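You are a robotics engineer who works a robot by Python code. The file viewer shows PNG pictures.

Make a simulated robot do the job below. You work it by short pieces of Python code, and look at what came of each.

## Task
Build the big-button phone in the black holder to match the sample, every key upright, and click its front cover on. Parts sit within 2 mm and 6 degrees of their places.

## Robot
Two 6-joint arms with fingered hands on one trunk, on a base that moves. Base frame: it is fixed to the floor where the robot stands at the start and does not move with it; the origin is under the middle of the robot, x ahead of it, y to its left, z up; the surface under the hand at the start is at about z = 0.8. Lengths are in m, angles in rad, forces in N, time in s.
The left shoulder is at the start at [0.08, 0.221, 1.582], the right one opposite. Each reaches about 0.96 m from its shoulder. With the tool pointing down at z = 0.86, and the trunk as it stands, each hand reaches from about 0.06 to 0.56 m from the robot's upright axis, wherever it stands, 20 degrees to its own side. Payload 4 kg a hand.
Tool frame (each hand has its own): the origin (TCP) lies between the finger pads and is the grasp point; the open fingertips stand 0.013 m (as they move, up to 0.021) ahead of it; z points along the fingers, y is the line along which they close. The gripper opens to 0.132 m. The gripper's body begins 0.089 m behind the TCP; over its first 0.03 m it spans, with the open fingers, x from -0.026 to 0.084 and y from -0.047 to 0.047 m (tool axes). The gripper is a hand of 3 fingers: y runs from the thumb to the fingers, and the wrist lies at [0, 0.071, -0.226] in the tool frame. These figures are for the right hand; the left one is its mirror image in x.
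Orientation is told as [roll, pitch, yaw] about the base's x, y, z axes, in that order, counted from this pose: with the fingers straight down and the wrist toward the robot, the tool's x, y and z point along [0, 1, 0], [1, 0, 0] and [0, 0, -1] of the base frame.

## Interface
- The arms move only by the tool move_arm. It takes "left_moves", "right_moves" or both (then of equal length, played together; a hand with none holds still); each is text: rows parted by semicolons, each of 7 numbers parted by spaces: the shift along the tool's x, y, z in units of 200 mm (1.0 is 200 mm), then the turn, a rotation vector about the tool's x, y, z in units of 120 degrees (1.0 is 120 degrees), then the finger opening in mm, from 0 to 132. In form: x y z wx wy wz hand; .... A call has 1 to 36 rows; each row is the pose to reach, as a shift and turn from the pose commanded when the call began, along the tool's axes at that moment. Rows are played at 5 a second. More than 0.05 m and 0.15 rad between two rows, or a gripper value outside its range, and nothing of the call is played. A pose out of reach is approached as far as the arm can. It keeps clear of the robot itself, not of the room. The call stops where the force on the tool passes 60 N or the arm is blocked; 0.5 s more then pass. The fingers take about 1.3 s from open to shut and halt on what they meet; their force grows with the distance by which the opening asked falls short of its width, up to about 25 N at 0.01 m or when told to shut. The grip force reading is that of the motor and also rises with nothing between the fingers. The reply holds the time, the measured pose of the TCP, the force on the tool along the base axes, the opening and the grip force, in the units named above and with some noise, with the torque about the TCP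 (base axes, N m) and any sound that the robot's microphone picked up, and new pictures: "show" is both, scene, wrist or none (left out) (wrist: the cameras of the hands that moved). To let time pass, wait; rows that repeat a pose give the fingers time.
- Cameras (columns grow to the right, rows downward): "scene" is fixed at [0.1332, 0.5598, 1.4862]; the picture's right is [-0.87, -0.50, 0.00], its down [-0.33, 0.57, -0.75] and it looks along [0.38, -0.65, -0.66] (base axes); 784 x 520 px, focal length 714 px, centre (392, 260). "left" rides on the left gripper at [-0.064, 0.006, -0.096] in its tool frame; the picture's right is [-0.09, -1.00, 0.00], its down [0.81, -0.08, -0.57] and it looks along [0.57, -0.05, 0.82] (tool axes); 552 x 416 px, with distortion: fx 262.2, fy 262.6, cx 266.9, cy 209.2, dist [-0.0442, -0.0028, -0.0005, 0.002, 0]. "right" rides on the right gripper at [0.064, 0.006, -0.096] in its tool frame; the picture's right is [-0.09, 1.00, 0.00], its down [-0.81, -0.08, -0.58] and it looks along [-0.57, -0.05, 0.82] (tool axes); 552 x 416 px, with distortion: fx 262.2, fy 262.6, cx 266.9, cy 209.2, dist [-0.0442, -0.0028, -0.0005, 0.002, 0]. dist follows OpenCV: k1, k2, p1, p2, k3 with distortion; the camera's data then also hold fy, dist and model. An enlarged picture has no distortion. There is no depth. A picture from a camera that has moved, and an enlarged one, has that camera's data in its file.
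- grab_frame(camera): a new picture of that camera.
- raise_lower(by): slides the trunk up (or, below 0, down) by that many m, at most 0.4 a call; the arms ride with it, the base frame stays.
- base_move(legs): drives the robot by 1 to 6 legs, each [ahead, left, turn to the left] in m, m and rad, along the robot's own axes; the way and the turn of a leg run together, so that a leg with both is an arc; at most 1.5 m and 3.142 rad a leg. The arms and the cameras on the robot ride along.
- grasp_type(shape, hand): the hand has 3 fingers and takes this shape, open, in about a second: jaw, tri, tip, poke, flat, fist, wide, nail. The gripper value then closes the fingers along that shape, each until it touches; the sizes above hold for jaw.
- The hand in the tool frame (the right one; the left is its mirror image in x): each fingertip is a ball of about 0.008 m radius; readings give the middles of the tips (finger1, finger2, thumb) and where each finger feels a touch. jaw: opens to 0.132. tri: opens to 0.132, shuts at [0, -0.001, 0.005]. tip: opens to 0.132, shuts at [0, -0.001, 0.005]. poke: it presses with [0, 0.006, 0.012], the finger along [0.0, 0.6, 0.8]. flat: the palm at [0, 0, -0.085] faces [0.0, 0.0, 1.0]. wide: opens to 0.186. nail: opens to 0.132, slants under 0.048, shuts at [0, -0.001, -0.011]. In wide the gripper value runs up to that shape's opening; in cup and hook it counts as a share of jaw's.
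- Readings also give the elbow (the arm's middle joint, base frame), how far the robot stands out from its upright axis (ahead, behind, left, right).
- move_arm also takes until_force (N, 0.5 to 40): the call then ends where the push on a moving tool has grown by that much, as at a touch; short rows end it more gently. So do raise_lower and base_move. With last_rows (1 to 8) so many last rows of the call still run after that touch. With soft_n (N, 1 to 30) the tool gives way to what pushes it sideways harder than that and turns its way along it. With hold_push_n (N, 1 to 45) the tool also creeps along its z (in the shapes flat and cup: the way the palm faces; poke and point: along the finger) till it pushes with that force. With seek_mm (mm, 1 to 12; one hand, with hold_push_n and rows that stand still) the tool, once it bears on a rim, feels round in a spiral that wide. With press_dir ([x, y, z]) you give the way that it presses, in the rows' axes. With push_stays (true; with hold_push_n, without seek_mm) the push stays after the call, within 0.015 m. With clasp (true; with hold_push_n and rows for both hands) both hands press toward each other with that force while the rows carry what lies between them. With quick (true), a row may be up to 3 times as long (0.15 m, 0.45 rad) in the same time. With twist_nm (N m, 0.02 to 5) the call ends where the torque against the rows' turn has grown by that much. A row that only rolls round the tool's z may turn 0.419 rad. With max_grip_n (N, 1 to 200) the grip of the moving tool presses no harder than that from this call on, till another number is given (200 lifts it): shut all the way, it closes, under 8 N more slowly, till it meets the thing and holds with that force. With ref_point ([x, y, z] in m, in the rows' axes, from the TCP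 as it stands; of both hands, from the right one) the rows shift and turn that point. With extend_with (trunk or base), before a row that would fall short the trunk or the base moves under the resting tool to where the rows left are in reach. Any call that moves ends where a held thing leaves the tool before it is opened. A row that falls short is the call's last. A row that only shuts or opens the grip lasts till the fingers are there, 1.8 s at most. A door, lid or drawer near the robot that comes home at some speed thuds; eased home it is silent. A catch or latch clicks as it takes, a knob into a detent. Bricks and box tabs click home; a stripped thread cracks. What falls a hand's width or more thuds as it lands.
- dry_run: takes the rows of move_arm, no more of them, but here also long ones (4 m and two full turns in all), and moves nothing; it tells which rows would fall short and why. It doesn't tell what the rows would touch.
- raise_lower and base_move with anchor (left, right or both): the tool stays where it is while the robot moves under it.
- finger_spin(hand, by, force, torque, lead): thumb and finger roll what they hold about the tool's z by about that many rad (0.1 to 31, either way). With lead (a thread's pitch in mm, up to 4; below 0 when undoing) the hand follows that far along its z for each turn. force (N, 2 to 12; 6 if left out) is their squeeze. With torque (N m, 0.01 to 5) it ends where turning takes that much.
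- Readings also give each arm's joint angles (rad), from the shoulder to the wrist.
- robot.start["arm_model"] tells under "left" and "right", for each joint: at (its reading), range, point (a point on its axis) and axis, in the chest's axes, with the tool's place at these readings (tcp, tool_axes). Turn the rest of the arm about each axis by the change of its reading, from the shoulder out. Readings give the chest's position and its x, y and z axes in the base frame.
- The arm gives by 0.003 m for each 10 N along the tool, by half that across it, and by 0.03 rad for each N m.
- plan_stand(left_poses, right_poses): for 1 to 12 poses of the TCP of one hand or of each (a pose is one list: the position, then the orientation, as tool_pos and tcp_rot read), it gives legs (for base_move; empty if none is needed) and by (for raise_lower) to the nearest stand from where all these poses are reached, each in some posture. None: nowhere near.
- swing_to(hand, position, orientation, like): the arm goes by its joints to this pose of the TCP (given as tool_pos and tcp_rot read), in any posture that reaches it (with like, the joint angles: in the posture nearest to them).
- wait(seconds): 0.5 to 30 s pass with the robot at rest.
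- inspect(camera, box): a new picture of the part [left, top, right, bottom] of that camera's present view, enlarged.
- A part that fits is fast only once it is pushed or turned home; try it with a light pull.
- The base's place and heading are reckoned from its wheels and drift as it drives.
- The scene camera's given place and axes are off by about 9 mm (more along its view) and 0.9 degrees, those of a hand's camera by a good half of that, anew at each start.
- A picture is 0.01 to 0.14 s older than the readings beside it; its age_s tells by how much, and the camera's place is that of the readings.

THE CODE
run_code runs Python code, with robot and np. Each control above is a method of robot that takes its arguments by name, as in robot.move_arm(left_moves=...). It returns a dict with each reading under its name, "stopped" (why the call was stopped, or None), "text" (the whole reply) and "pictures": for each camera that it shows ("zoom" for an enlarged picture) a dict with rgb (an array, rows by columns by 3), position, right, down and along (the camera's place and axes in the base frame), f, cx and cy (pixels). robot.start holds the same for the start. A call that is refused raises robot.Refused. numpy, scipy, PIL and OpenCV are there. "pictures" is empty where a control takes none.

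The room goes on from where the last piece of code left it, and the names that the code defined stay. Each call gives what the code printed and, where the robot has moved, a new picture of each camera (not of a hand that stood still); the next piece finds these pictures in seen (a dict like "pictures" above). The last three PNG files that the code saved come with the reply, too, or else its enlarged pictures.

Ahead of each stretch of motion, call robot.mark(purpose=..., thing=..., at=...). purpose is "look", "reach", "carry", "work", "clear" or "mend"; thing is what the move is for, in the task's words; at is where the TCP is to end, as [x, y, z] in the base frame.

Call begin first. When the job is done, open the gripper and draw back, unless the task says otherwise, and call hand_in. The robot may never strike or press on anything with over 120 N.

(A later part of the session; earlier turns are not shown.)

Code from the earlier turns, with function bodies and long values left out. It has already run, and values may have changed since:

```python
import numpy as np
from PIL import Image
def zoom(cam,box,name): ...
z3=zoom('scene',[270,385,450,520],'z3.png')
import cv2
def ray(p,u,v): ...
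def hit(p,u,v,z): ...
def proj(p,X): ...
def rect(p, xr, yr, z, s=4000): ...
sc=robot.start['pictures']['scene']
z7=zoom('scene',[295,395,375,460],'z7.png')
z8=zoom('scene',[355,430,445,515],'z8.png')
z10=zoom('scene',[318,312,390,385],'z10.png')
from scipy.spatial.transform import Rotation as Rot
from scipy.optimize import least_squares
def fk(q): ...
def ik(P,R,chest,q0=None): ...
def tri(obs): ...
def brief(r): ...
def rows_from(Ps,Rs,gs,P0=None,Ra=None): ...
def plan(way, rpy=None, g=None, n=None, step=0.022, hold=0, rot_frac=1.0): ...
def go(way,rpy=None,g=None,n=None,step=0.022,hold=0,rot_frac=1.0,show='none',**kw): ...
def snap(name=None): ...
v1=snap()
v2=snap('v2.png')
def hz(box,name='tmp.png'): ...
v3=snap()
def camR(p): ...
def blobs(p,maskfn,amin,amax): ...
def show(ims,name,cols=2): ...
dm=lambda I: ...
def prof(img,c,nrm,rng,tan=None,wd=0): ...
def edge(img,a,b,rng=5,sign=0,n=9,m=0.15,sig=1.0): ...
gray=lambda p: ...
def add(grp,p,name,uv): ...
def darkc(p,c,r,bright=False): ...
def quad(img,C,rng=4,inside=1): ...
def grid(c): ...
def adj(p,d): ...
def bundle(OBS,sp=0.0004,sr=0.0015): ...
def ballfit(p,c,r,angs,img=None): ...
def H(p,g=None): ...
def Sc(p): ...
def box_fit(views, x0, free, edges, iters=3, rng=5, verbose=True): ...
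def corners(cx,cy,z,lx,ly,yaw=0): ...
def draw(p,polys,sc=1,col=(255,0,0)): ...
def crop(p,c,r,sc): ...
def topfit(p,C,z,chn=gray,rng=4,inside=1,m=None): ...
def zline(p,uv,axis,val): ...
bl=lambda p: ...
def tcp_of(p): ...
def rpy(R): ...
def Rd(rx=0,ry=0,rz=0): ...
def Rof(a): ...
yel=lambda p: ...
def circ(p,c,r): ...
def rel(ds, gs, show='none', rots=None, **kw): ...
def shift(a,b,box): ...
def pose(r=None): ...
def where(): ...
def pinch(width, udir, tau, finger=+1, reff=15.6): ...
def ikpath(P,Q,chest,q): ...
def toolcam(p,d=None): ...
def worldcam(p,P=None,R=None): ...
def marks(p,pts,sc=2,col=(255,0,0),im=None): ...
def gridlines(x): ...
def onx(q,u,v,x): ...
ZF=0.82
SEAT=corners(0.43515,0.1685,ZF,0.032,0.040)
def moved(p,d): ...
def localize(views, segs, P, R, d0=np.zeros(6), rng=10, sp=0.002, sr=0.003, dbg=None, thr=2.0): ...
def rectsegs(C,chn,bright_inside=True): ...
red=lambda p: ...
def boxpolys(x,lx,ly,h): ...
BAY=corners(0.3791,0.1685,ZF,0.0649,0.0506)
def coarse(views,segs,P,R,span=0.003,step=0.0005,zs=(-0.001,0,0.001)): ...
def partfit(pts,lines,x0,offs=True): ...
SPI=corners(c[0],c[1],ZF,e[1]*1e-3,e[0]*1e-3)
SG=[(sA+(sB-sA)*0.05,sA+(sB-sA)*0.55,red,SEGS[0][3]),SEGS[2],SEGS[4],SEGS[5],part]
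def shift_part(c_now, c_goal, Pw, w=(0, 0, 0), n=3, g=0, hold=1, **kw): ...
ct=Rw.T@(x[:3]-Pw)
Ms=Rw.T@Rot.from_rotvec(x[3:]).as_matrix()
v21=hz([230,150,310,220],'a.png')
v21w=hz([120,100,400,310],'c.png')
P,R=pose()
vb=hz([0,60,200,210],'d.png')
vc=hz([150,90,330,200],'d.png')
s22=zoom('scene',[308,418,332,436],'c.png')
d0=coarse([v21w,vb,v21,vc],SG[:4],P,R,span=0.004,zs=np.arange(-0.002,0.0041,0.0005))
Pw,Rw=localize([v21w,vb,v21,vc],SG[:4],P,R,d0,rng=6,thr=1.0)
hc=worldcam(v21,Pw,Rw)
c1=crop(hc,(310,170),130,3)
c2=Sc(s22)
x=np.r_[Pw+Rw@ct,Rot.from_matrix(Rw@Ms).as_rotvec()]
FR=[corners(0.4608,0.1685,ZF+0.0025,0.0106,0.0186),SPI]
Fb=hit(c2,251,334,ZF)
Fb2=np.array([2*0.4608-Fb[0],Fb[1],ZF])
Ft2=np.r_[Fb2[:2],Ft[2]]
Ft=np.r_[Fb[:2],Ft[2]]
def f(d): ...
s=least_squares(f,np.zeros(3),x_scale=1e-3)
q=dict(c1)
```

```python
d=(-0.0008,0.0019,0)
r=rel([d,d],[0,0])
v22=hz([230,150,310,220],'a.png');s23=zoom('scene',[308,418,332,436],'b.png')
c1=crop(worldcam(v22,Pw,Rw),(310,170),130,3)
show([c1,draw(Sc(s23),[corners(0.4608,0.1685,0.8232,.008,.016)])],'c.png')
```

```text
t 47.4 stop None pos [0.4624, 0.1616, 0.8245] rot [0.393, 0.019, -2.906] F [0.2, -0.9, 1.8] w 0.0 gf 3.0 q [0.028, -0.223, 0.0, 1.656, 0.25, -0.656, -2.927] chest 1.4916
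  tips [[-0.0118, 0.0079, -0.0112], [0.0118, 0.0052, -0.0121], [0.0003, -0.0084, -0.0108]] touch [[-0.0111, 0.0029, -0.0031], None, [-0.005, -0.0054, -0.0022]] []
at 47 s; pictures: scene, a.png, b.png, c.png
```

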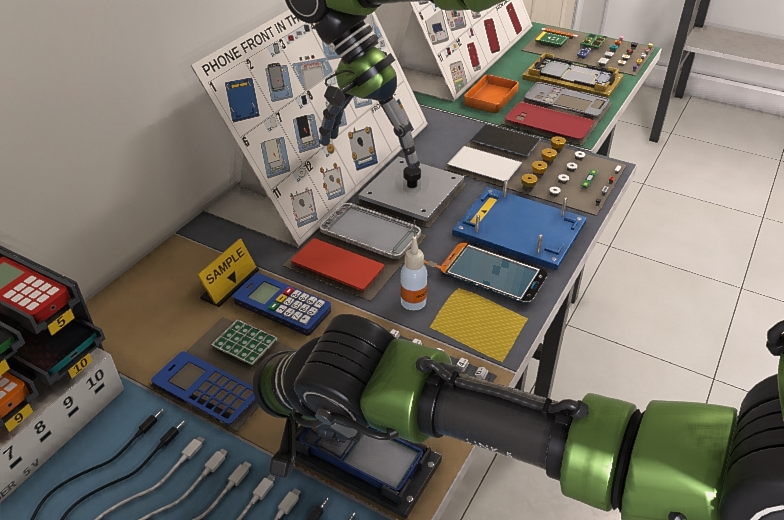

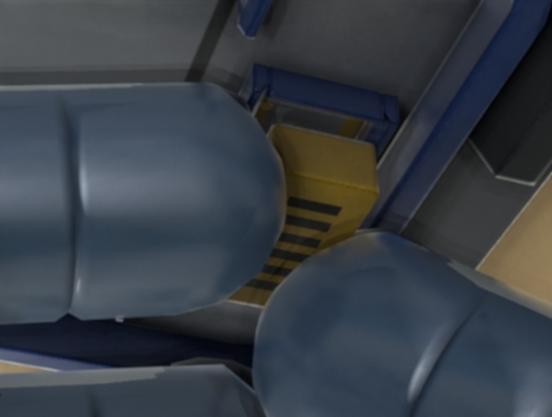

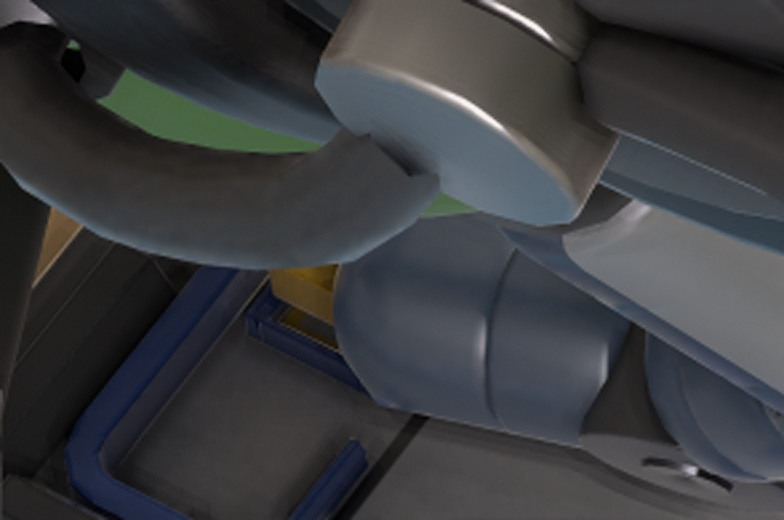

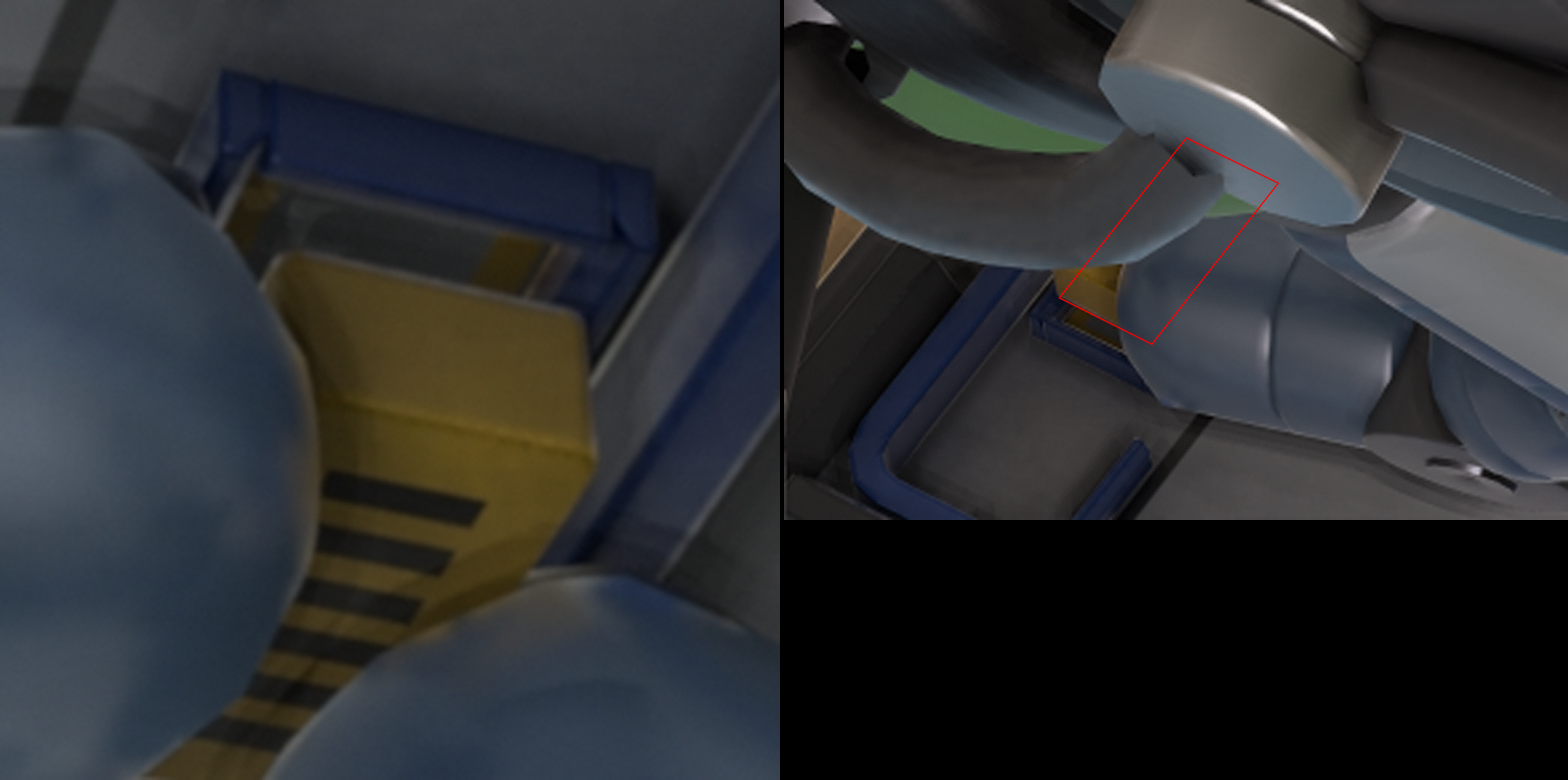

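```python
robot.mark(purpose='clear',thing='speaker',at=[0.462,0.16,0.85])
r=rel([(0,0,0),(0,0,0.004),(0,0,0.012)],[6,8,10])
v23=hz([220,120,320,200],'a.png');s24=zoom('scene',[308,412,340,436],'b.png')
```

```text
t 49.9 stop None pos [0.4634, 0.1629, 0.8362] rot [0.393, 0.019, -2.906] F [-1.2, 0.6, 0.6] w 0.01 gf 0.1 q [0.031, -0.23, 0.0, 1.696, 0.246, -0.688, -2.922] chest 1.4916
  tips [[-0.012, 0.0125, -0.0111], [0.0126, 0.0114, -0.0106], [0.0003, -0.0133, -0.0116]] touch None []
at 50 s; pictures: scene, left, a.png, b.png
```

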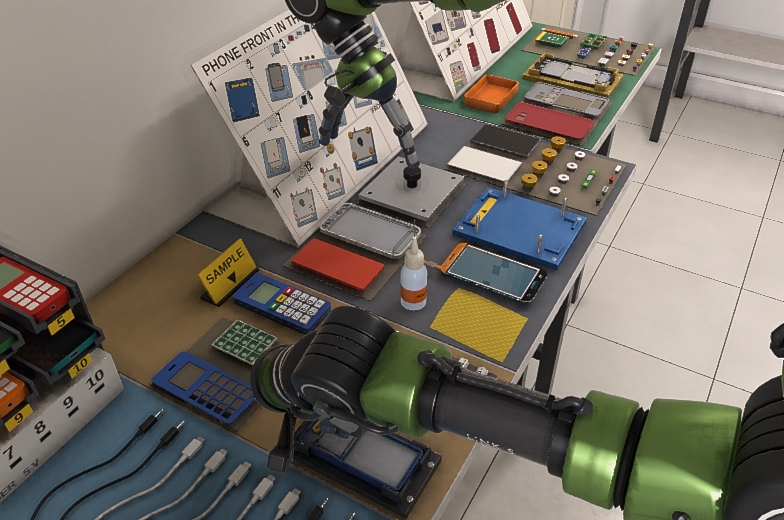

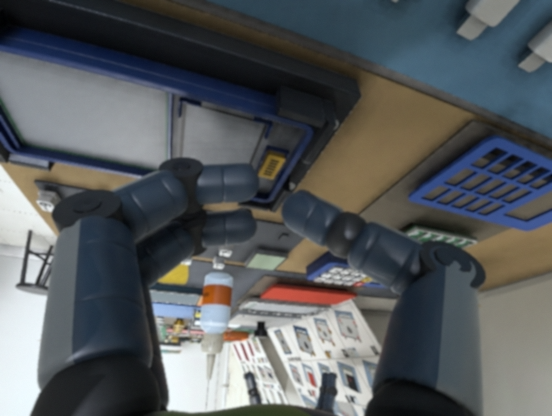

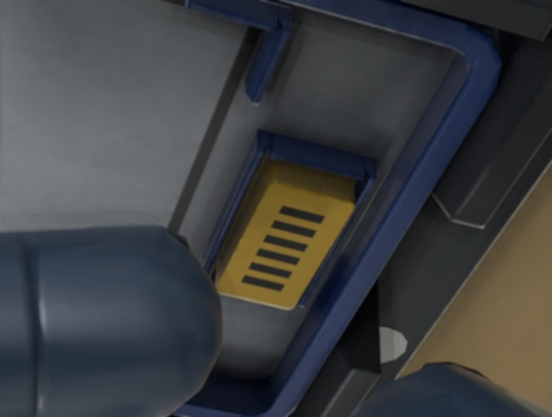

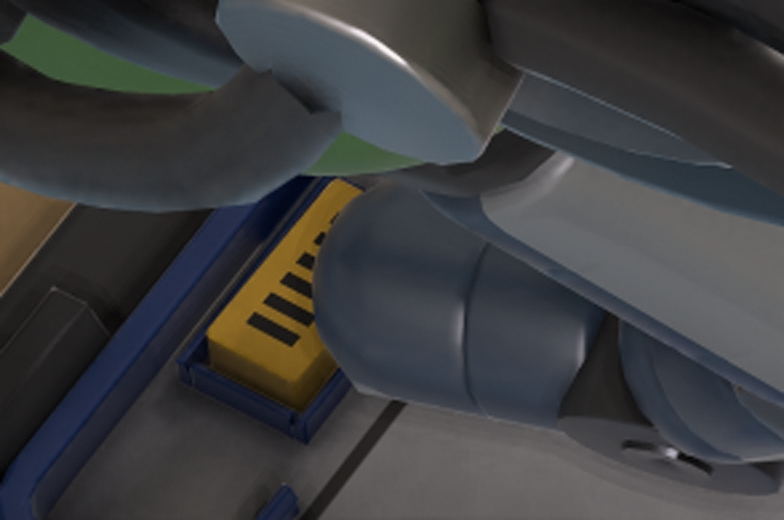

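```python
pv=seen['left'];q=toolcam(pv)
print('finger1 PIP hub',onx(q,78,208,-0.022)*1e3,'outer',onx(q,52,212,-0.022)*1e3,onx(q,44,300,-0.018)*1e3,onx(q,38,370,-0.018)*1e3)
print('DIP hub',onx(q,182,168,-0.021)*1e3)
print('thumb hub',onx(q,460,260,-0.011)*1e3,'outer',onx(q,486,275,-0.008)*1e3,onx(q,481,370,-0.005)*1e3,'DIP',onx(q,345,228,0)*1e3)
bz=zoom('scene',[385,205,445,320],'a.png');pb_=Sc(bz)
h1=H(v1,'v1');h3=H(v3,'v3')
print('label', tri([(Sc(sc),414,296),(h1,97,78),(h3,232,303)]))
print('needle', tri([(Sc(sc),416,213),(H(v2,'v2'),229,349)]))
p3_=Sc(z3)
Image.fromarray(draw(Sc(z8),[corners(0.404,0.1685,z,0.132,0.060) for z in (0.8255,)]+[BAY])).save('b.png')
Image.fromarray(draw(Sc(z7),[corners(0.404,0.1685,z,0.132,0.060) for z in (0.8255,)]+[BAY,SEAT])).save('c.png')
```

```text
finger1 PIP hub [-22.      52.9892 -48.5662] outer [-22.      58.4542 -51.0375] [-18.      46.9865 -73.65  ] [-18.      39.7868 -86.42  ]
DIP hub [-21.      32.8646 -20.22  ]
thumb hub [-11.     -59.2659 -47.2823] outer [ -8.     -68.1882 -50.3602] [ -5.     -49.3101 -77.8993] DIP [  0.     -31.2181 -21.1149]
label (array([ 0.4742, -0.0764,  0.8203]), [array([-1.7, -0.4]), array([-3. ,  0.4]), array([-2.4, -2.4])])
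needle (array([ 0.4796, -0.0941,  0.947 ]), [array([0.3, 1.2]), array([0.7, 1.9])])
at 50 s; pictures: a.png, b.png, c.png
```

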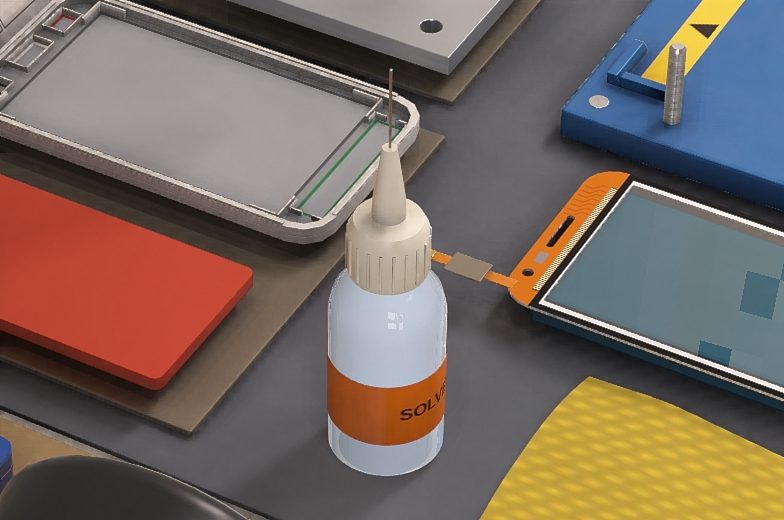

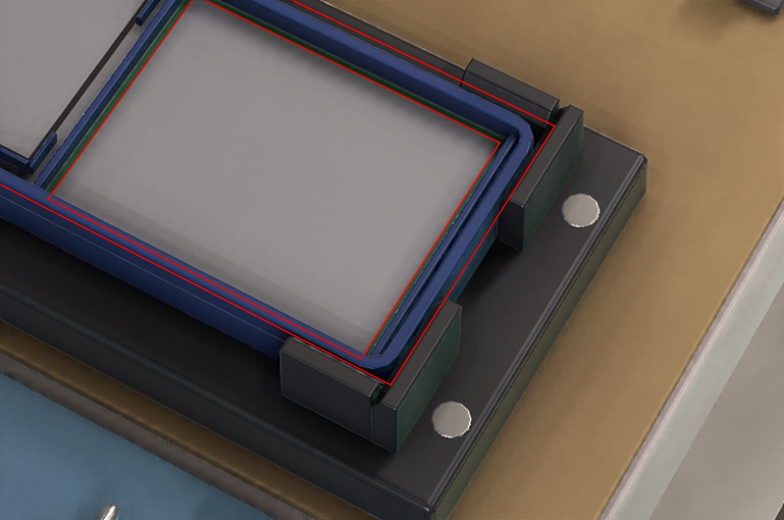

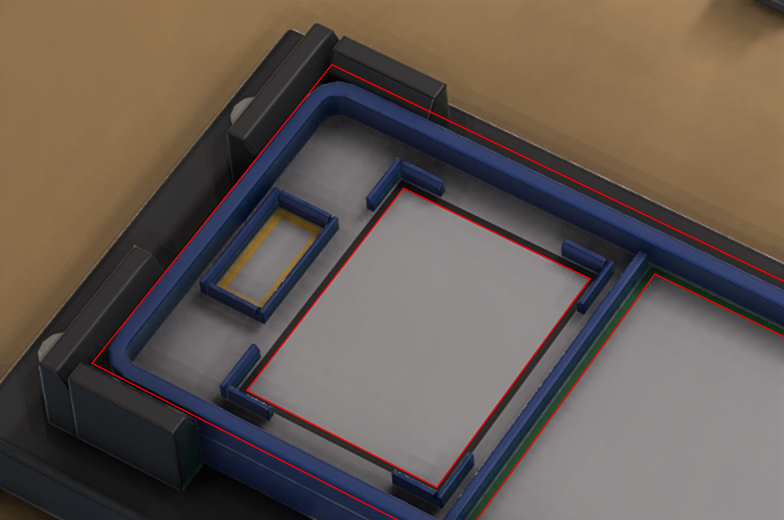

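```python
def Ry90(rx=0,ry=0,rz=0):return Rot.from_rotvec([rx,ry,0]).as_matrix()@Rof([0,0,-np.pi/2+rz])
DISP=np.array([0.5086,0.0125,0.8108])
robot.mark(purpose='reach',thing='display',at=[0.5086,0.0107,0.805])
Q=Ry90(rx=np.radians(2));P,R=pose()
way=[P+[0,0,0.05],(0.5086,0.04,0.89),(0.5086,0.0107,0.86),(0.5086,0.0107,0.822)]
rows,g=plan(way,Q,47,n=20,rot_frac=0.85);print(robot.dry_run(left_moves=rows)['text'])
r=go(way,Q,47,n=20,rot_frac=0.85);print(r['left_fingertips'])
v24=hz([180,110,360,245],'a.png');s25=zoom('scene',[320,295,400,360],'b.png')
```

```text
every row is in reach
left fingertips at the last pose, as now bent (base frame): [[0.497, -0.003, 0.832], [0.521, -0.001, 0.832], [0.509, 0.024, 0.834]]
t 54.1 stop None pos [0.5094, 0.0106, 0.8212] rot [-0.001, 0.036, -1.568] F [-0.4, -0.3, -0.6] w 0.0459 gf 0.0 q [-0.595, 0.433, 0.0, 0.892, -0.599, -1.754, -0.951] chest 1.49
[[-0.0116, 0.0314, -0.01], [0.0118, 0.0312, -0.0104], [-0.0002, -0.0331, -0.0117]]
at 54 s; pictures: scene, left, a.png, b.png
```

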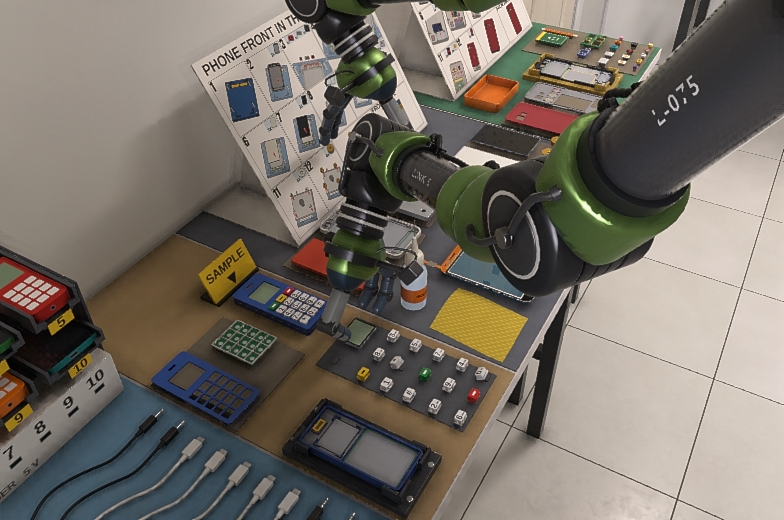

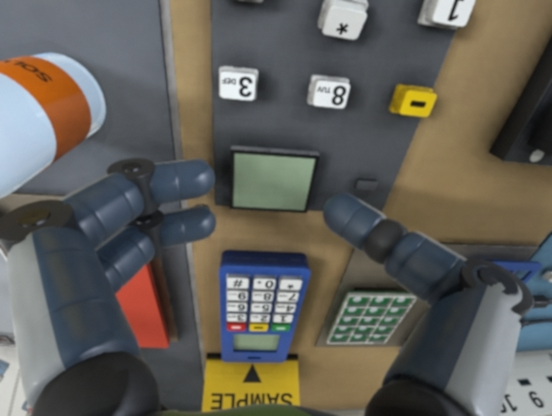

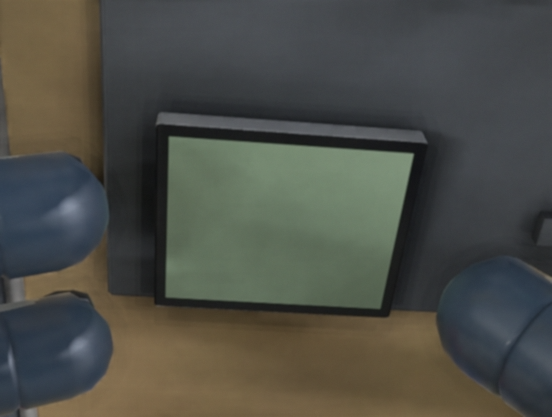

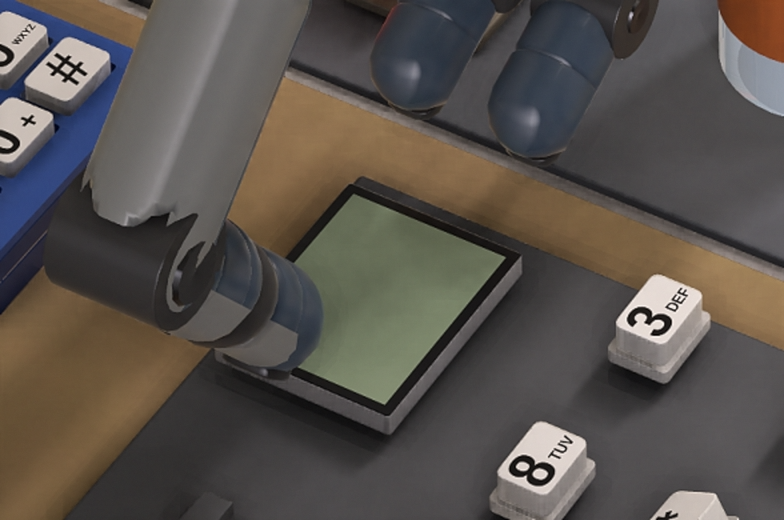

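```python
pS=Sc(z10);ZD=0.811;ZK=0.8147
c,e,W=topfit(pS,proj(pS,corners(0.5086,0.0128,ZD,0.030,0.038)),ZD,gray,rng=6);print('glass',c,e,np.degrees(np.arctan2(*(W[0]-W[3]+W[1]-W[2])[[1,0]])))
GL=(e[1]*1e-3,e[0]*1e-3);DISP=c;GLASS=corners(c[0],c[1],ZD,*GL)
KX={}
grid0={'3':(4,0),'5':(3,0),'7':(2,0),'4':(1,0),'8':(4,1),'G':(2,1),'9':(1,1),'R':(0,1),'Y':(4,2),'1':(3,2),'#':(2,2),'2':(1,2),'6':(0,2)}
grn=lambda p:p['rgb'].astype(float)[...,1]
KZ={}
for k,(i,j) in grid0.items():
    c0=np.array([0.3297+0.0335*i,-0.006+0.0377*j,ZK]);u,v=proj(Sc(sc),c0)[0]
    p=Sc(zoom('scene',[int(u-45),int(v-30),int(u+45),int(v+30)],'tmp.png'));KZ[k]=p
    chn={'G':grn,'R':red,'Y':red}.get(k,gray)
    try:
        c,e,W=topfit(p,proj(p,corners(*c0,0.0096,0.0136)),ZK,chn,rng=5)
        yaw=np.degrees(np.arctan2(*(W[0]-W[3]+W[1]-W[2])[[1,0]]));KX[k]=c;print(k,c,((c-c0)*1e3).round(2),e,round(yaw,1))
    except Exception as ex:print(k,'fail')
P,R=pose()
DSEG=rectsegs(GLASS,gray)
d0=coarse([v24],DSEG,P,R,zs=np.arange(-0.002,0.0031,0.0005))
Pw,Rw=localize([v24],DSEG,P,R,d0,rng=5,dbg='a.png');print(Pw,Rw.T@(DISP-Pw))
```

```text
glass [0.5087 0.0127 0.811 ] [38.19 30.18 38.19 30.17] 0.04081920232323453
3 [ 0.4638 -0.0057  0.8147] [0.09 0.31 0.  ] [13.71  9.68 13.66  9.74] -0.0
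5 [ 0.4303 -0.0057  0.8147] [ 0.06  0.29 -0.  ] [13.72  9.66 13.67  9.75] -0.0
7 [ 0.3967 -0.0057  0.8147] [ 0.02  0.26 -0.  ] [13.72  9.61 13.68  9.75] -0.1
4 [ 0.3632 -0.0058  0.8147] [-0.03  0.23  0.  ] [13.71  9.63 13.68  9.72] 0.0
8 [0.4638 0.0318 0.8147] [0.08 0.14 0.  ] [13.71  9.65 13.71  9.76] -0.0
G [0.3967 0.0318 0.8147] [0.01 0.08 0.  ] [13.74  9.58 13.79  9.68] -0.1
9 [0.3632 0.0318 0.8147] [-0.03  0.07  0.  ] [13.67  9.62 13.76  9.74] 0.0
R [0.3296 0.0318 0.8147] [-0.06  0.05  0.  ] [13.74  9.59 13.85  9.63] -0.3
Y [0.4638 0.0694 0.8147] [ 0.06 -0.01  0.  ] [13.71  9.66 13.69  9.75] -0.1
1 [0.4302 0.0694 0.8147] [ 0.03 -0.03  0.  ] [13.72  9.64 13.67  9.74] -0.0
# [0.3968 0.0697 0.8147] [0.14 0.31 0.  ] [14.07  9.78 13.7   9.63] 2.4
2 [0.3631 0.0693 0.8147] [-0.06 -0.08  0.  ] [13.71  9.64 13.71  9.71] 0.1
6 [0.3296 0.0693 0.8147] [-0.1  -0.09  0.  ] [13.67  9.63 13.78  9.73] -0.2
  loc: n 63 inliers 63 d mm [-1.11 -0.13  0.63] mrad [ 0.4 -1.2 -1.3] sd [0.05 0.04 0.09]
[0.5083 0.0105 0.8218] [ 0.0005 -0.0018  0.0109]
at 54 s; pictures: tmp.png, a.png
```

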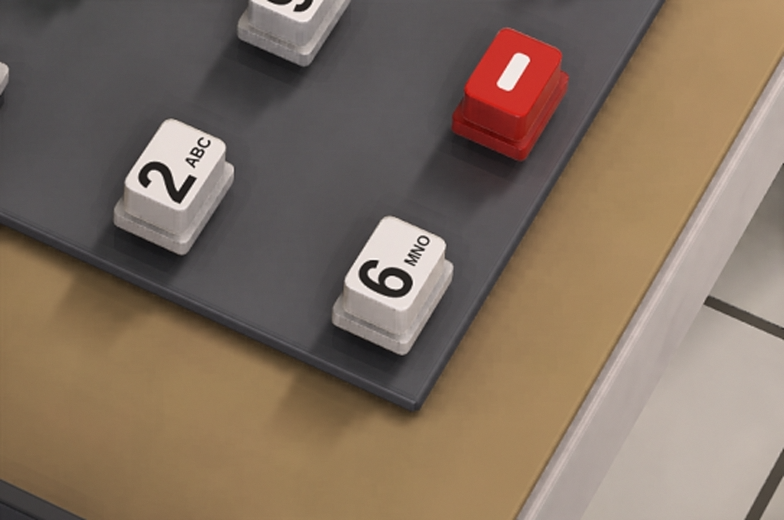

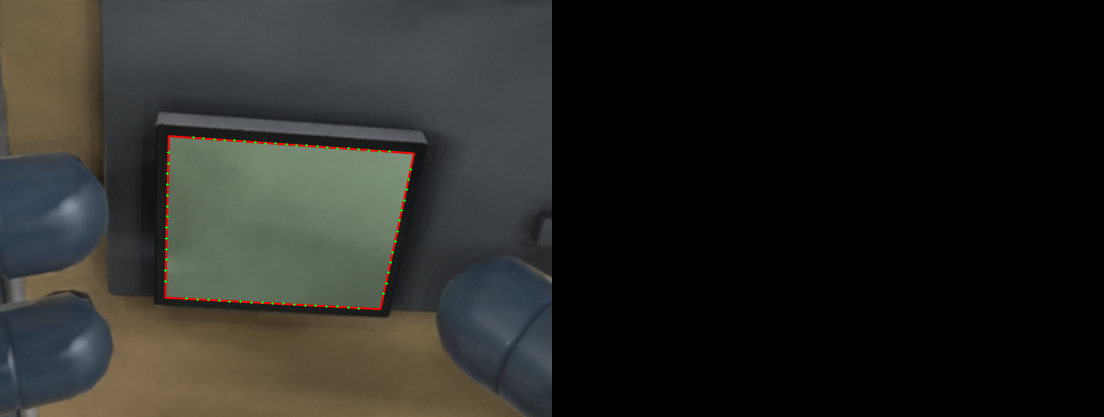

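```python
goal=DISP-Rw@np.array([0,-0.0018,-0.0056]);D=goal-Pw;print(D)
r=rel([D*0.35,D*0.8,D,D,D],[46,46,45,44,25],max_grip_n=5)
v25=hz([190,130,350,250],'a.png');s26=zoom('scene',[325,305,390,355],'b.png')
```

```text
[ 0.0005  0.0006 -0.0165]
t 56.8 stop None pos [0.5104, 0.0104, 0.807] rot [-0.001, 0.036, -1.568] F [0.5, -1.0, 2.5] w 0.0318 gf 4.9 q [-0.593, 0.463, 0.0, 0.794, -0.593, -1.698, -0.915] chest 1.49
  tips [[-0.0116, 0.0232, -0.0102], [0.0119, 0.0235, -0.0117], [-0.0004, -0.0254, -0.0116]] touch [[-0.0116, 0.019, -0.0032], [0.0118, 0.0189, -0.0041], [-0.0002, -0.024, -0.0021]] []
at 57 s; pictures: scene, left, a.png, b.png
```

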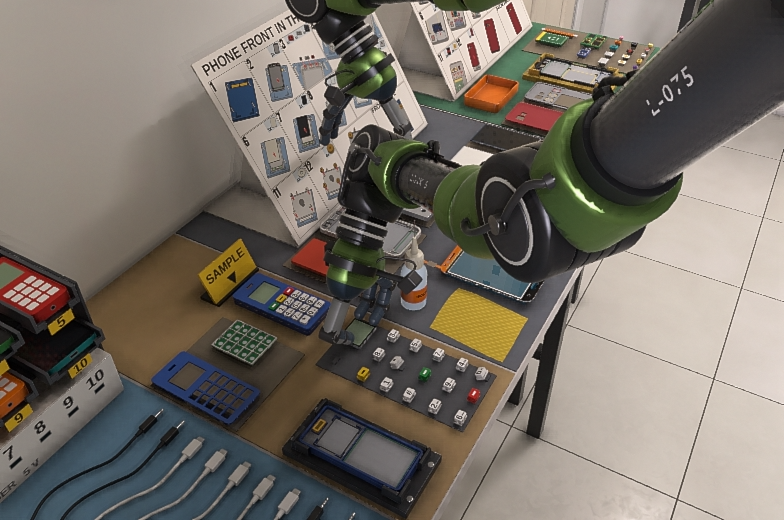

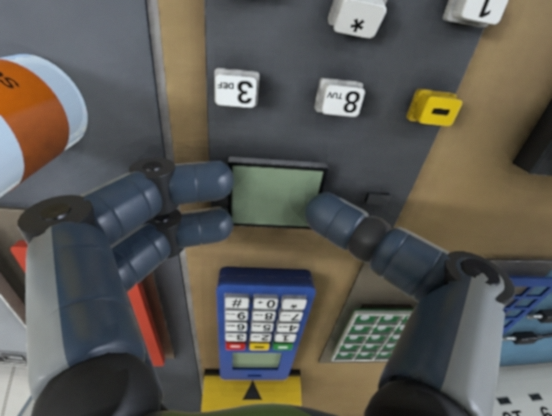

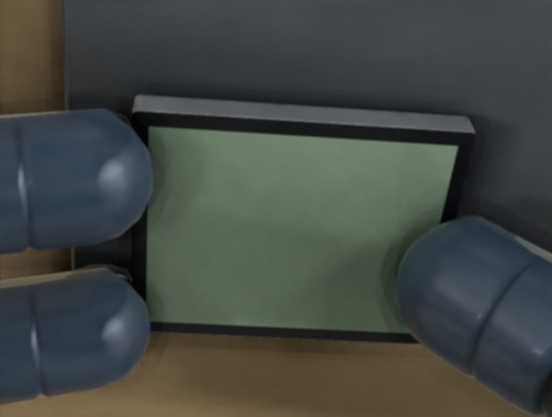

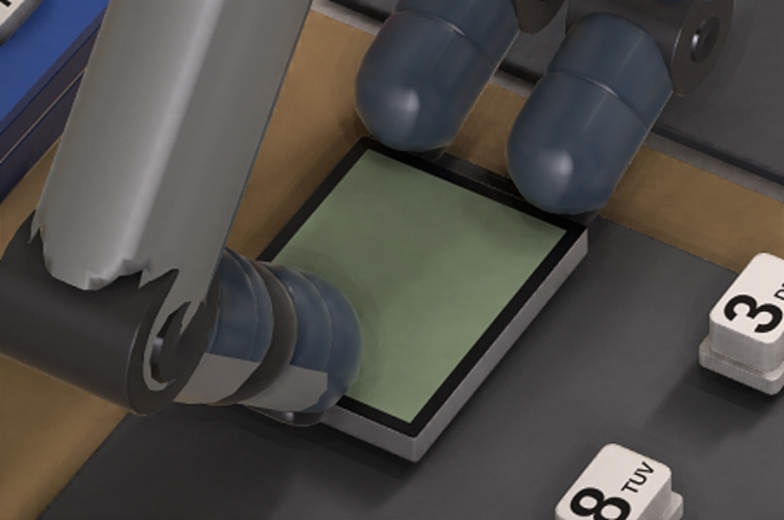

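```python
robot.mark(purpose='carry',thing='display',at=[0.435,0.167,0.826])
def held(r,n=2):
    t=r.get('left_touch');return t is not None and sum(x is not None for x in t)>=n
r=rel([(0,0,0.003),(0,0,0.009),(0,0,0.016)],[25]*3)
if held(r,3):
    P,R=pose();T=np.array([0.4355,0.1667,0.834])
    r=go([P+[0,0.01,0.035],T+[0,-0.01,0.03],T],Ry90(rx=np.radians(2)),25,n=10,hold=1);print(r.get('left_touch'))
    v26=hz([190,130,350,250],'a.png');s27=zoom('scene',[295,390,380,460],'b.png')
```

```text
t 58.1 stop None pos [0.5098, 0.0111, 0.8217] rot [-0.001, 0.036, -1.568] F [-0.2, -0.1, 0.2] w 0.0314 gf 5.0 q [-0.593, 0.431, 0.0, 0.894, -0.599, -1.752, -0.953] chest 1.49
  tips [[-0.0116, 0.0232, -0.0102], [0.0119, 0.0235, -0.0117], [-0.0004, -0.0254, -0.0116]] touch [[-0.0109, 0.0182, -0.0048], [0.0119, 0.0179, -0.0039], [0.0002, -0.0237, -0.0009]] []
t 60.8 stop None pos [0.4345, 0.1672, 0.832] rot [-0.001, 0.036, -1.568] F [0.0, -0.5, 0.4] w 0.0314 gf 5.0 q [-0.358, -0.003, 0.0, 1.513, -0.691, -1.761, -1.255] chest 1.4912
[[-0.0114, 0.0185, -0.004], [0.0118, 0.0175, -0.0038], [-0.0008, -0.0245, -0.0012]]
at 61 s; pictures: scene, left, a.png, b.png
```

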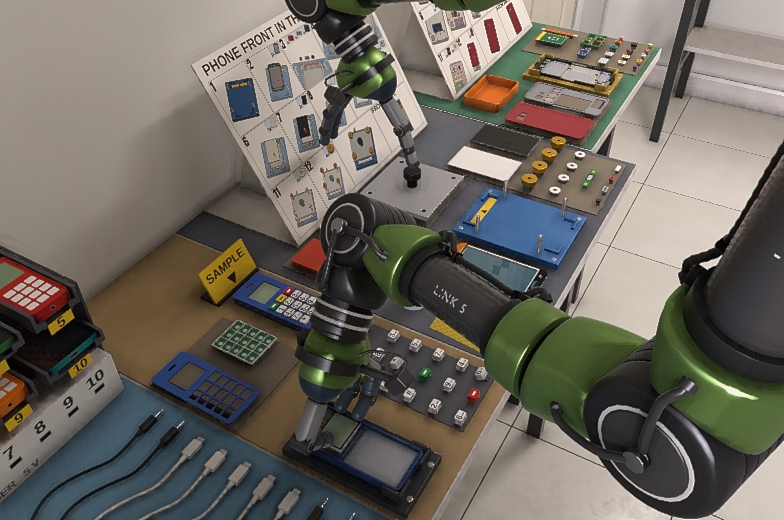

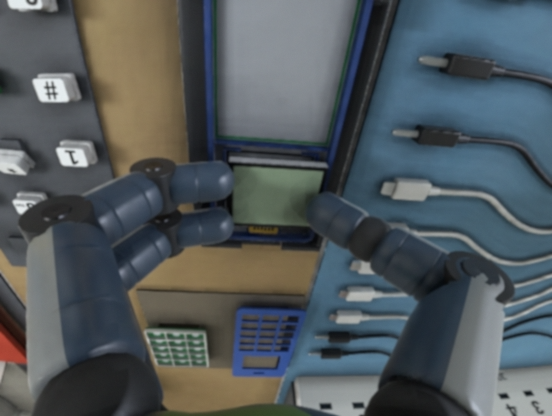

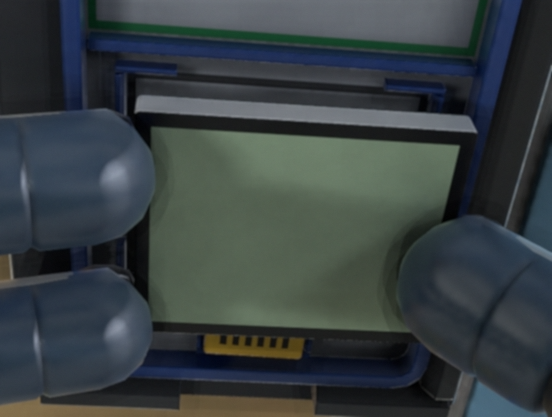

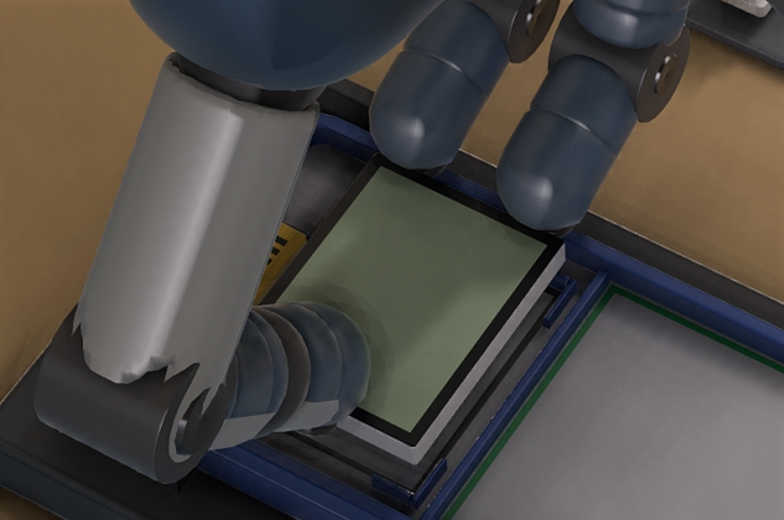

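```python
def fitpart(cams,segs,x0,rng=8,prior=None,dbg=None,thr=1.5,verbose=True,sig=0.4,npts=None):
    # segs: (camera indices, A, B, channel, bright-side point), in the part's frame; x = position + rotvec in W
    x=np.array(x0,float);x0=x.copy()
    T=lambda x,X:x[:3]+np.array(X)@Rot.from_rotvec(x[3:]).as_matrix().T
    imgs={}
    for rg in [rng,max(3,rng/2.5),2.5]:
        M=[]
        for ks,A,B,chn,ins in segs:
            for k in ks:
                c=cams[k]
                if (k,chn) not in imgs:imgs[k,chn]=chn(c)
                a,b,i=proj(c,T(x,[A,B,ins]));t=b-a;sg=np.sign(np.array([t[1],-t[0]])@(i-a))
                E=edge(imgs[k,chn],a,b,rg,sg,n=int(np.clip(np.linalg.norm(t)/(npts or 10),3,20)),m=0.03);E=E[E[:,2]>thr]
                if len(E):M.append((k,A,B,E))
        def f(y):
            res=[]
            for k,A,B,E in M:
                a,b=proj(cams[k],T(y,[A,B]));t=(b-a)/np.linalg.norm(b-a)
                e=(E[:,:2]-a)@np.array([t[1],-t[0]])/sig;res+=list(np.sign(e)*np.sqrt(np.log1p(e**2)))
            pr=(y-x0)/(np.array(prior) if prior is not None else np.array([.003]*3+[.2]*3))
            return np.r_[res,pr]
        s=least_squares(f,x,x_scale=[1e-3]*3+[.03]*3);x=s.x
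    r=s.fun[:-6];sd=np.sqrt(np.diag(np.linalg.inv(s.jac.T@s.jac)))
    if verbose:print('  part: n',len(r),'inl',int((np.abs(r)<1.2).sum()),'pos',x[:3],'deg',np.degrees(x[3:]).round(1),'sd',(sd[:3]*1e3).round(2),np.degrees(sd[3:]).round(1))
    if dbg:
        ims=[]
        for k,c in enumerate(cams):
            im=draw(c,[T(x,[A,B]) for ks,A,B,_,_ in segs if k in ks],1)
            for kk,A,B,E in M:
                if kk==k:
                    for u,v,_ in E:cv2.circle(im,(int(round(u)),int(round(v))),1,(0,255,0),-1)
            ims.append(im)
        show(ims,dbg)
    return x
def sub(A,B,a,b):A=np.array(A);B=np.array(B);return A+(B-A)*a,A+(B-A)*b
P,R=pose();vb=hz([180,0,400,165],'tmp.png')
BSEG=rectsegs(BAY,red)
d0=coarse([vb],BSEG,P,R,zs=np.arange(-0.002,0.0031,0.0005))
Pw,Rw=localize([vb],BSEG,P,R,d0,rng=5,dbg='a.png')
G=corners(0,0,0,*GL);O=np.zeros(3)
def dsegs():return [((0,),*sub(G[0],G[1],.15,.95),gray,O),((0,1),*sub(G[1],G[2],.05,.95),gray,O),((0,1),*sub(G[2],G[3],.05,.95),gray,O),((0,),*sub(G[3],G[0],.03,.25),gray,O),((1,),*sub(G[3],G[0],.03,.25),gray,O),((1,),*sub(G[0],G[1],.4,.95),gray,O)]
cams=[worldcam(v26,Pw,Rw),Sc(s27)]
x=fitpart(cams,dsegs(),np.r_[Pw+Rw@[-0.0005,-0.0028,-0.0048],0,0,0],rng=10,dbg='b.png');ct=Rw.T@(x[:3]-Pw);print(ct)
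```

```text
loc: n 61 inliers 61 d mm [-1.31  0.95  2.02] mrad [ 0.8  0.3 -2.9] sd [0.07 0.06 0.16]
  part: n 103 inl 99 pos [0.4331 0.1709 0.8373] deg [-0.1 -0.5  0.2] sd [0.03 0.02 0.04] [0.1 0.1 0.1]
[-0.0001 -0.0028 -0.0032]
at 61 s; pictures: tmp.png, a.png, b.png
```

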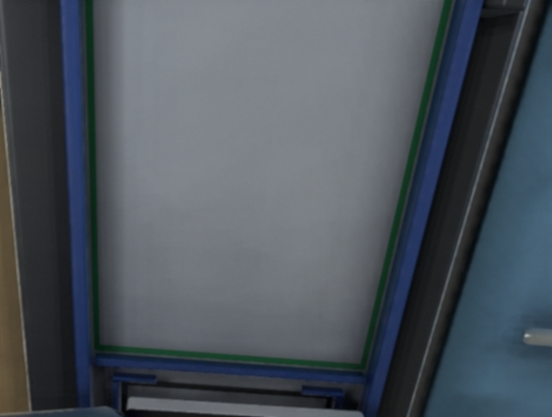

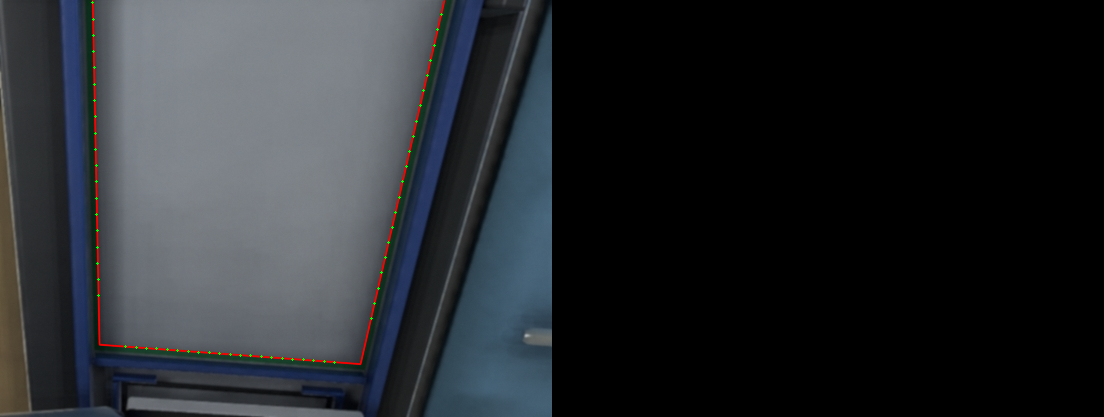

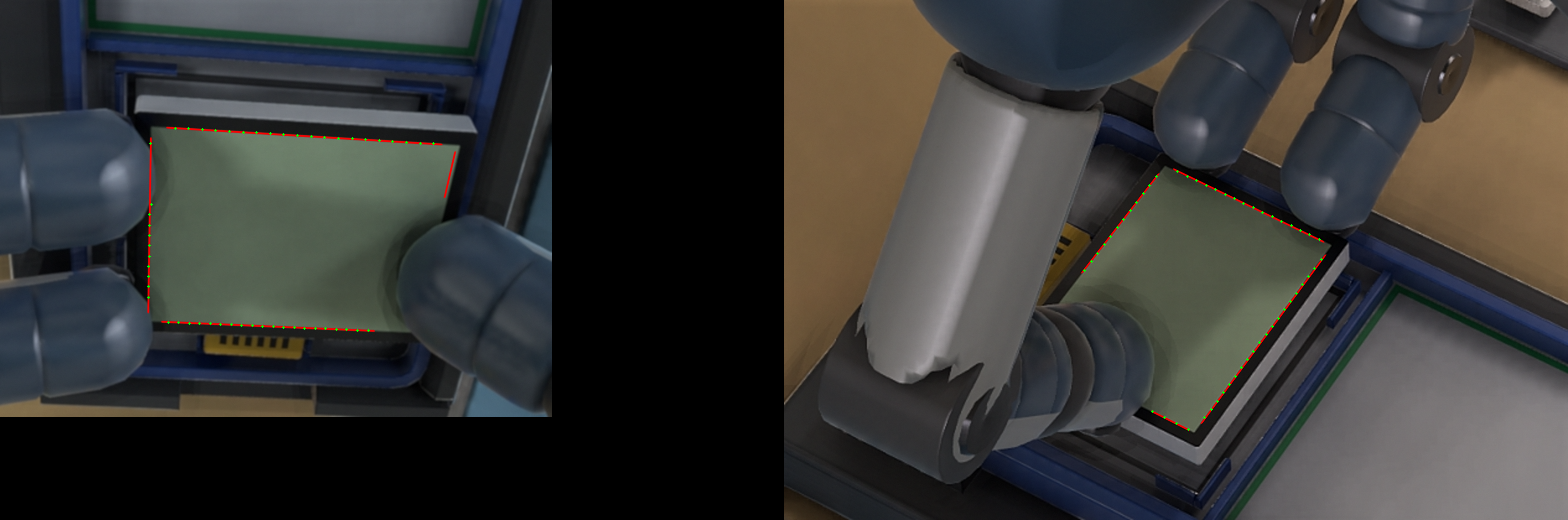

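```python
hs=[((0,),*s[1:]) for s in dsegs() if 0 in s[0]]
xh=fitpart([worldcam(v26,Pw,Rw)],hs,x,rng=6);ct=Rw.T@(xh[:3]-Pw);print('tool',ct)
ss=[((0,),*s[1:]) for s in dsegs() if 1 in s[0]]
xs=fitpart([Sc(s27)],ss,x,rng=6)
o=Sc(s27)['position'];dr=(xs[:3]-o)/np.linalg.norm(xs[:3]-o)
o2=worldcam(v26,Pw,Rw)['position'];bayc=np.array([0.4115,0.1685,ZF]);d2=(bayc-o2)/np.linalg.norm(bayc-o2)
t=np.linalg.lstsq(np.array([dr,-d2]).T,xh[:3]-o,rcond=None)[0];print('camera nearer by',t[1],'display at',o+dr*t[0],xh[:3]+d2*t[1])
pb=Sc(zoom('scene',[335,415,430,500],'tmp.png'))
for i in(0,1,2):
    a,b=proj(pb,np.array(sub(BAY[i],BAY[(i+1)%4],0.1,0.9)));ins=proj(pb,BAY.mean(0))[0];tt=b-a;sg=np.sign(np.array([tt[1],-tt[0]])@(ins-a))
    for nm,img,s_ in[('inner',red(pb),sg),('outer',red(pb),-sg)]:
        E=edge(img,a,b,12,s_,n=9)
        if len(E):print(i,nm,np.median([hit(pb,u,v,ZF) for u,v,_ in E],0),len(E))
```

```text
part: n 55 inl 54 pos [0.4325 0.1709 0.8383] deg [-0.2  0.2  0.1] sd [0.05 0.02 0.08] [0.2 0.1 0.1]
tool [-0.0007 -0.0029 -0.0042]
  part: n 52 inl 52 pos [0.4332 0.1708 0.8371] deg [-0.4  0.1  0.2] sd [0.44 0.58 0.99] [0.1 0.2 0.1]
camera nearer by 0.0009711077299354182 display at [0.433  0.171  0.8375] [0.4328 0.171  0.8374]
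0 inner [0.4118 0.1687 0.82  ] 9
0 outer [0.4129 0.1686 0.82  ] 9
1 inner [0.3788 0.1434 0.82  ] 9
1 outer [0.3789 0.1423 0.82  ] 9
2 inner [0.3448 0.169  0.82  ] 9
2 outer [0.3453 0.169  0.82  ] 9
at 61 s; pictures: tmp.png
```

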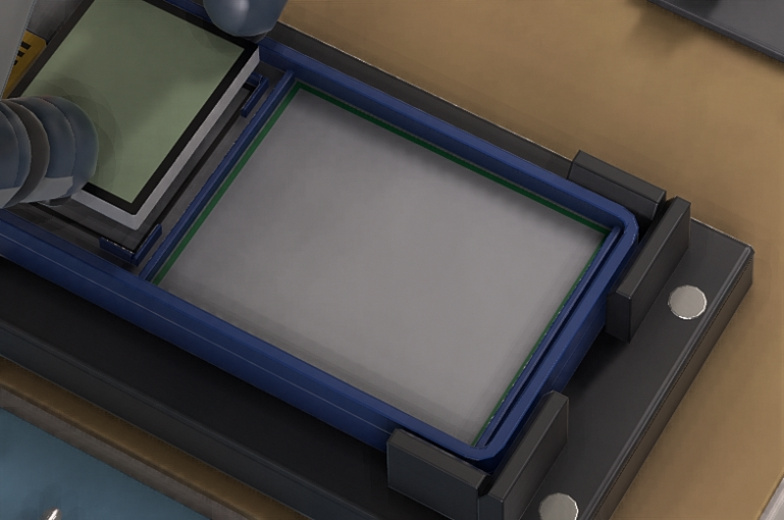

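```python
BAY=corners(0.37915,0.1685,ZF,0.0653,0.0502);BSEG=rectsegs(BAY,red)
cn=np.array([0.4329,0.171,0.8375]);goal=np.array([0.43515,0.1685,0.8275]);D=goal-cn
r=rel([D*[.6,.6,.25],D*[1,1,.7],D,D],[25]*4)
v27=hz([190,130,350,250],'a.png');s28=zoom('scene',[300,400,380,460],'b.png');vb=hz([180,0,400,165],'tmp.png')
P,R=pose();d0=coarse([vb],BSEG,P,R,zs=np.arange(-0.002,0.0031,0.0005));Pw,Rw=localize([vb],BSEG,P,R,d0,rng=5)
x=fitpart([worldcam(v27,Pw,Rw),Sc(s28)],dsegs(),np.r_[Pw+Rw@ct,0,0,0],rng=8,dbg='a.png');print(Rw.T@(x[:3]-Pw),(x[:3]-goal)*1e3)
```

```text
t 61.8 stop None pos [0.4371, 0.165, 0.823] rot [-0.001, 0.036, -1.568] F [-0.3, -0.6, 0.5] w 0.0314 gf 5.3 q [-0.363, 0.012, 0.0, 1.47, -0.688, -1.742, -1.232] chest 1.4912
  tips [[-0.0116, 0.0232, -0.0102], [0.0119, 0.0235, -0.0117], [-0.0004, -0.0254, -0.0116]] touch [[-0.0108, 0.0179, -0.0037], [0.0119, 0.0188, -0.0041], [0.0002, -0.0241, -0.0022]] []
  loc: n 58 inliers 58 d mm [-0.71 -0.26  0.95] mrad [ 0.6  0.3 -3.2] sd [0.05 0.05 0.16]
  part: n 112 inl 111 pos [0.4357 0.1675 0.8282] deg [-0.4  0.3  0.1] sd [0.02 0.01 0.03] [0.1 0.1 0. ]
[-0.0007 -0.0029 -0.0042] [ 0.5506 -1.0251  0.7407]
at 62 s; pictures: scene, left, b.png, tmp.png, a.png
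```

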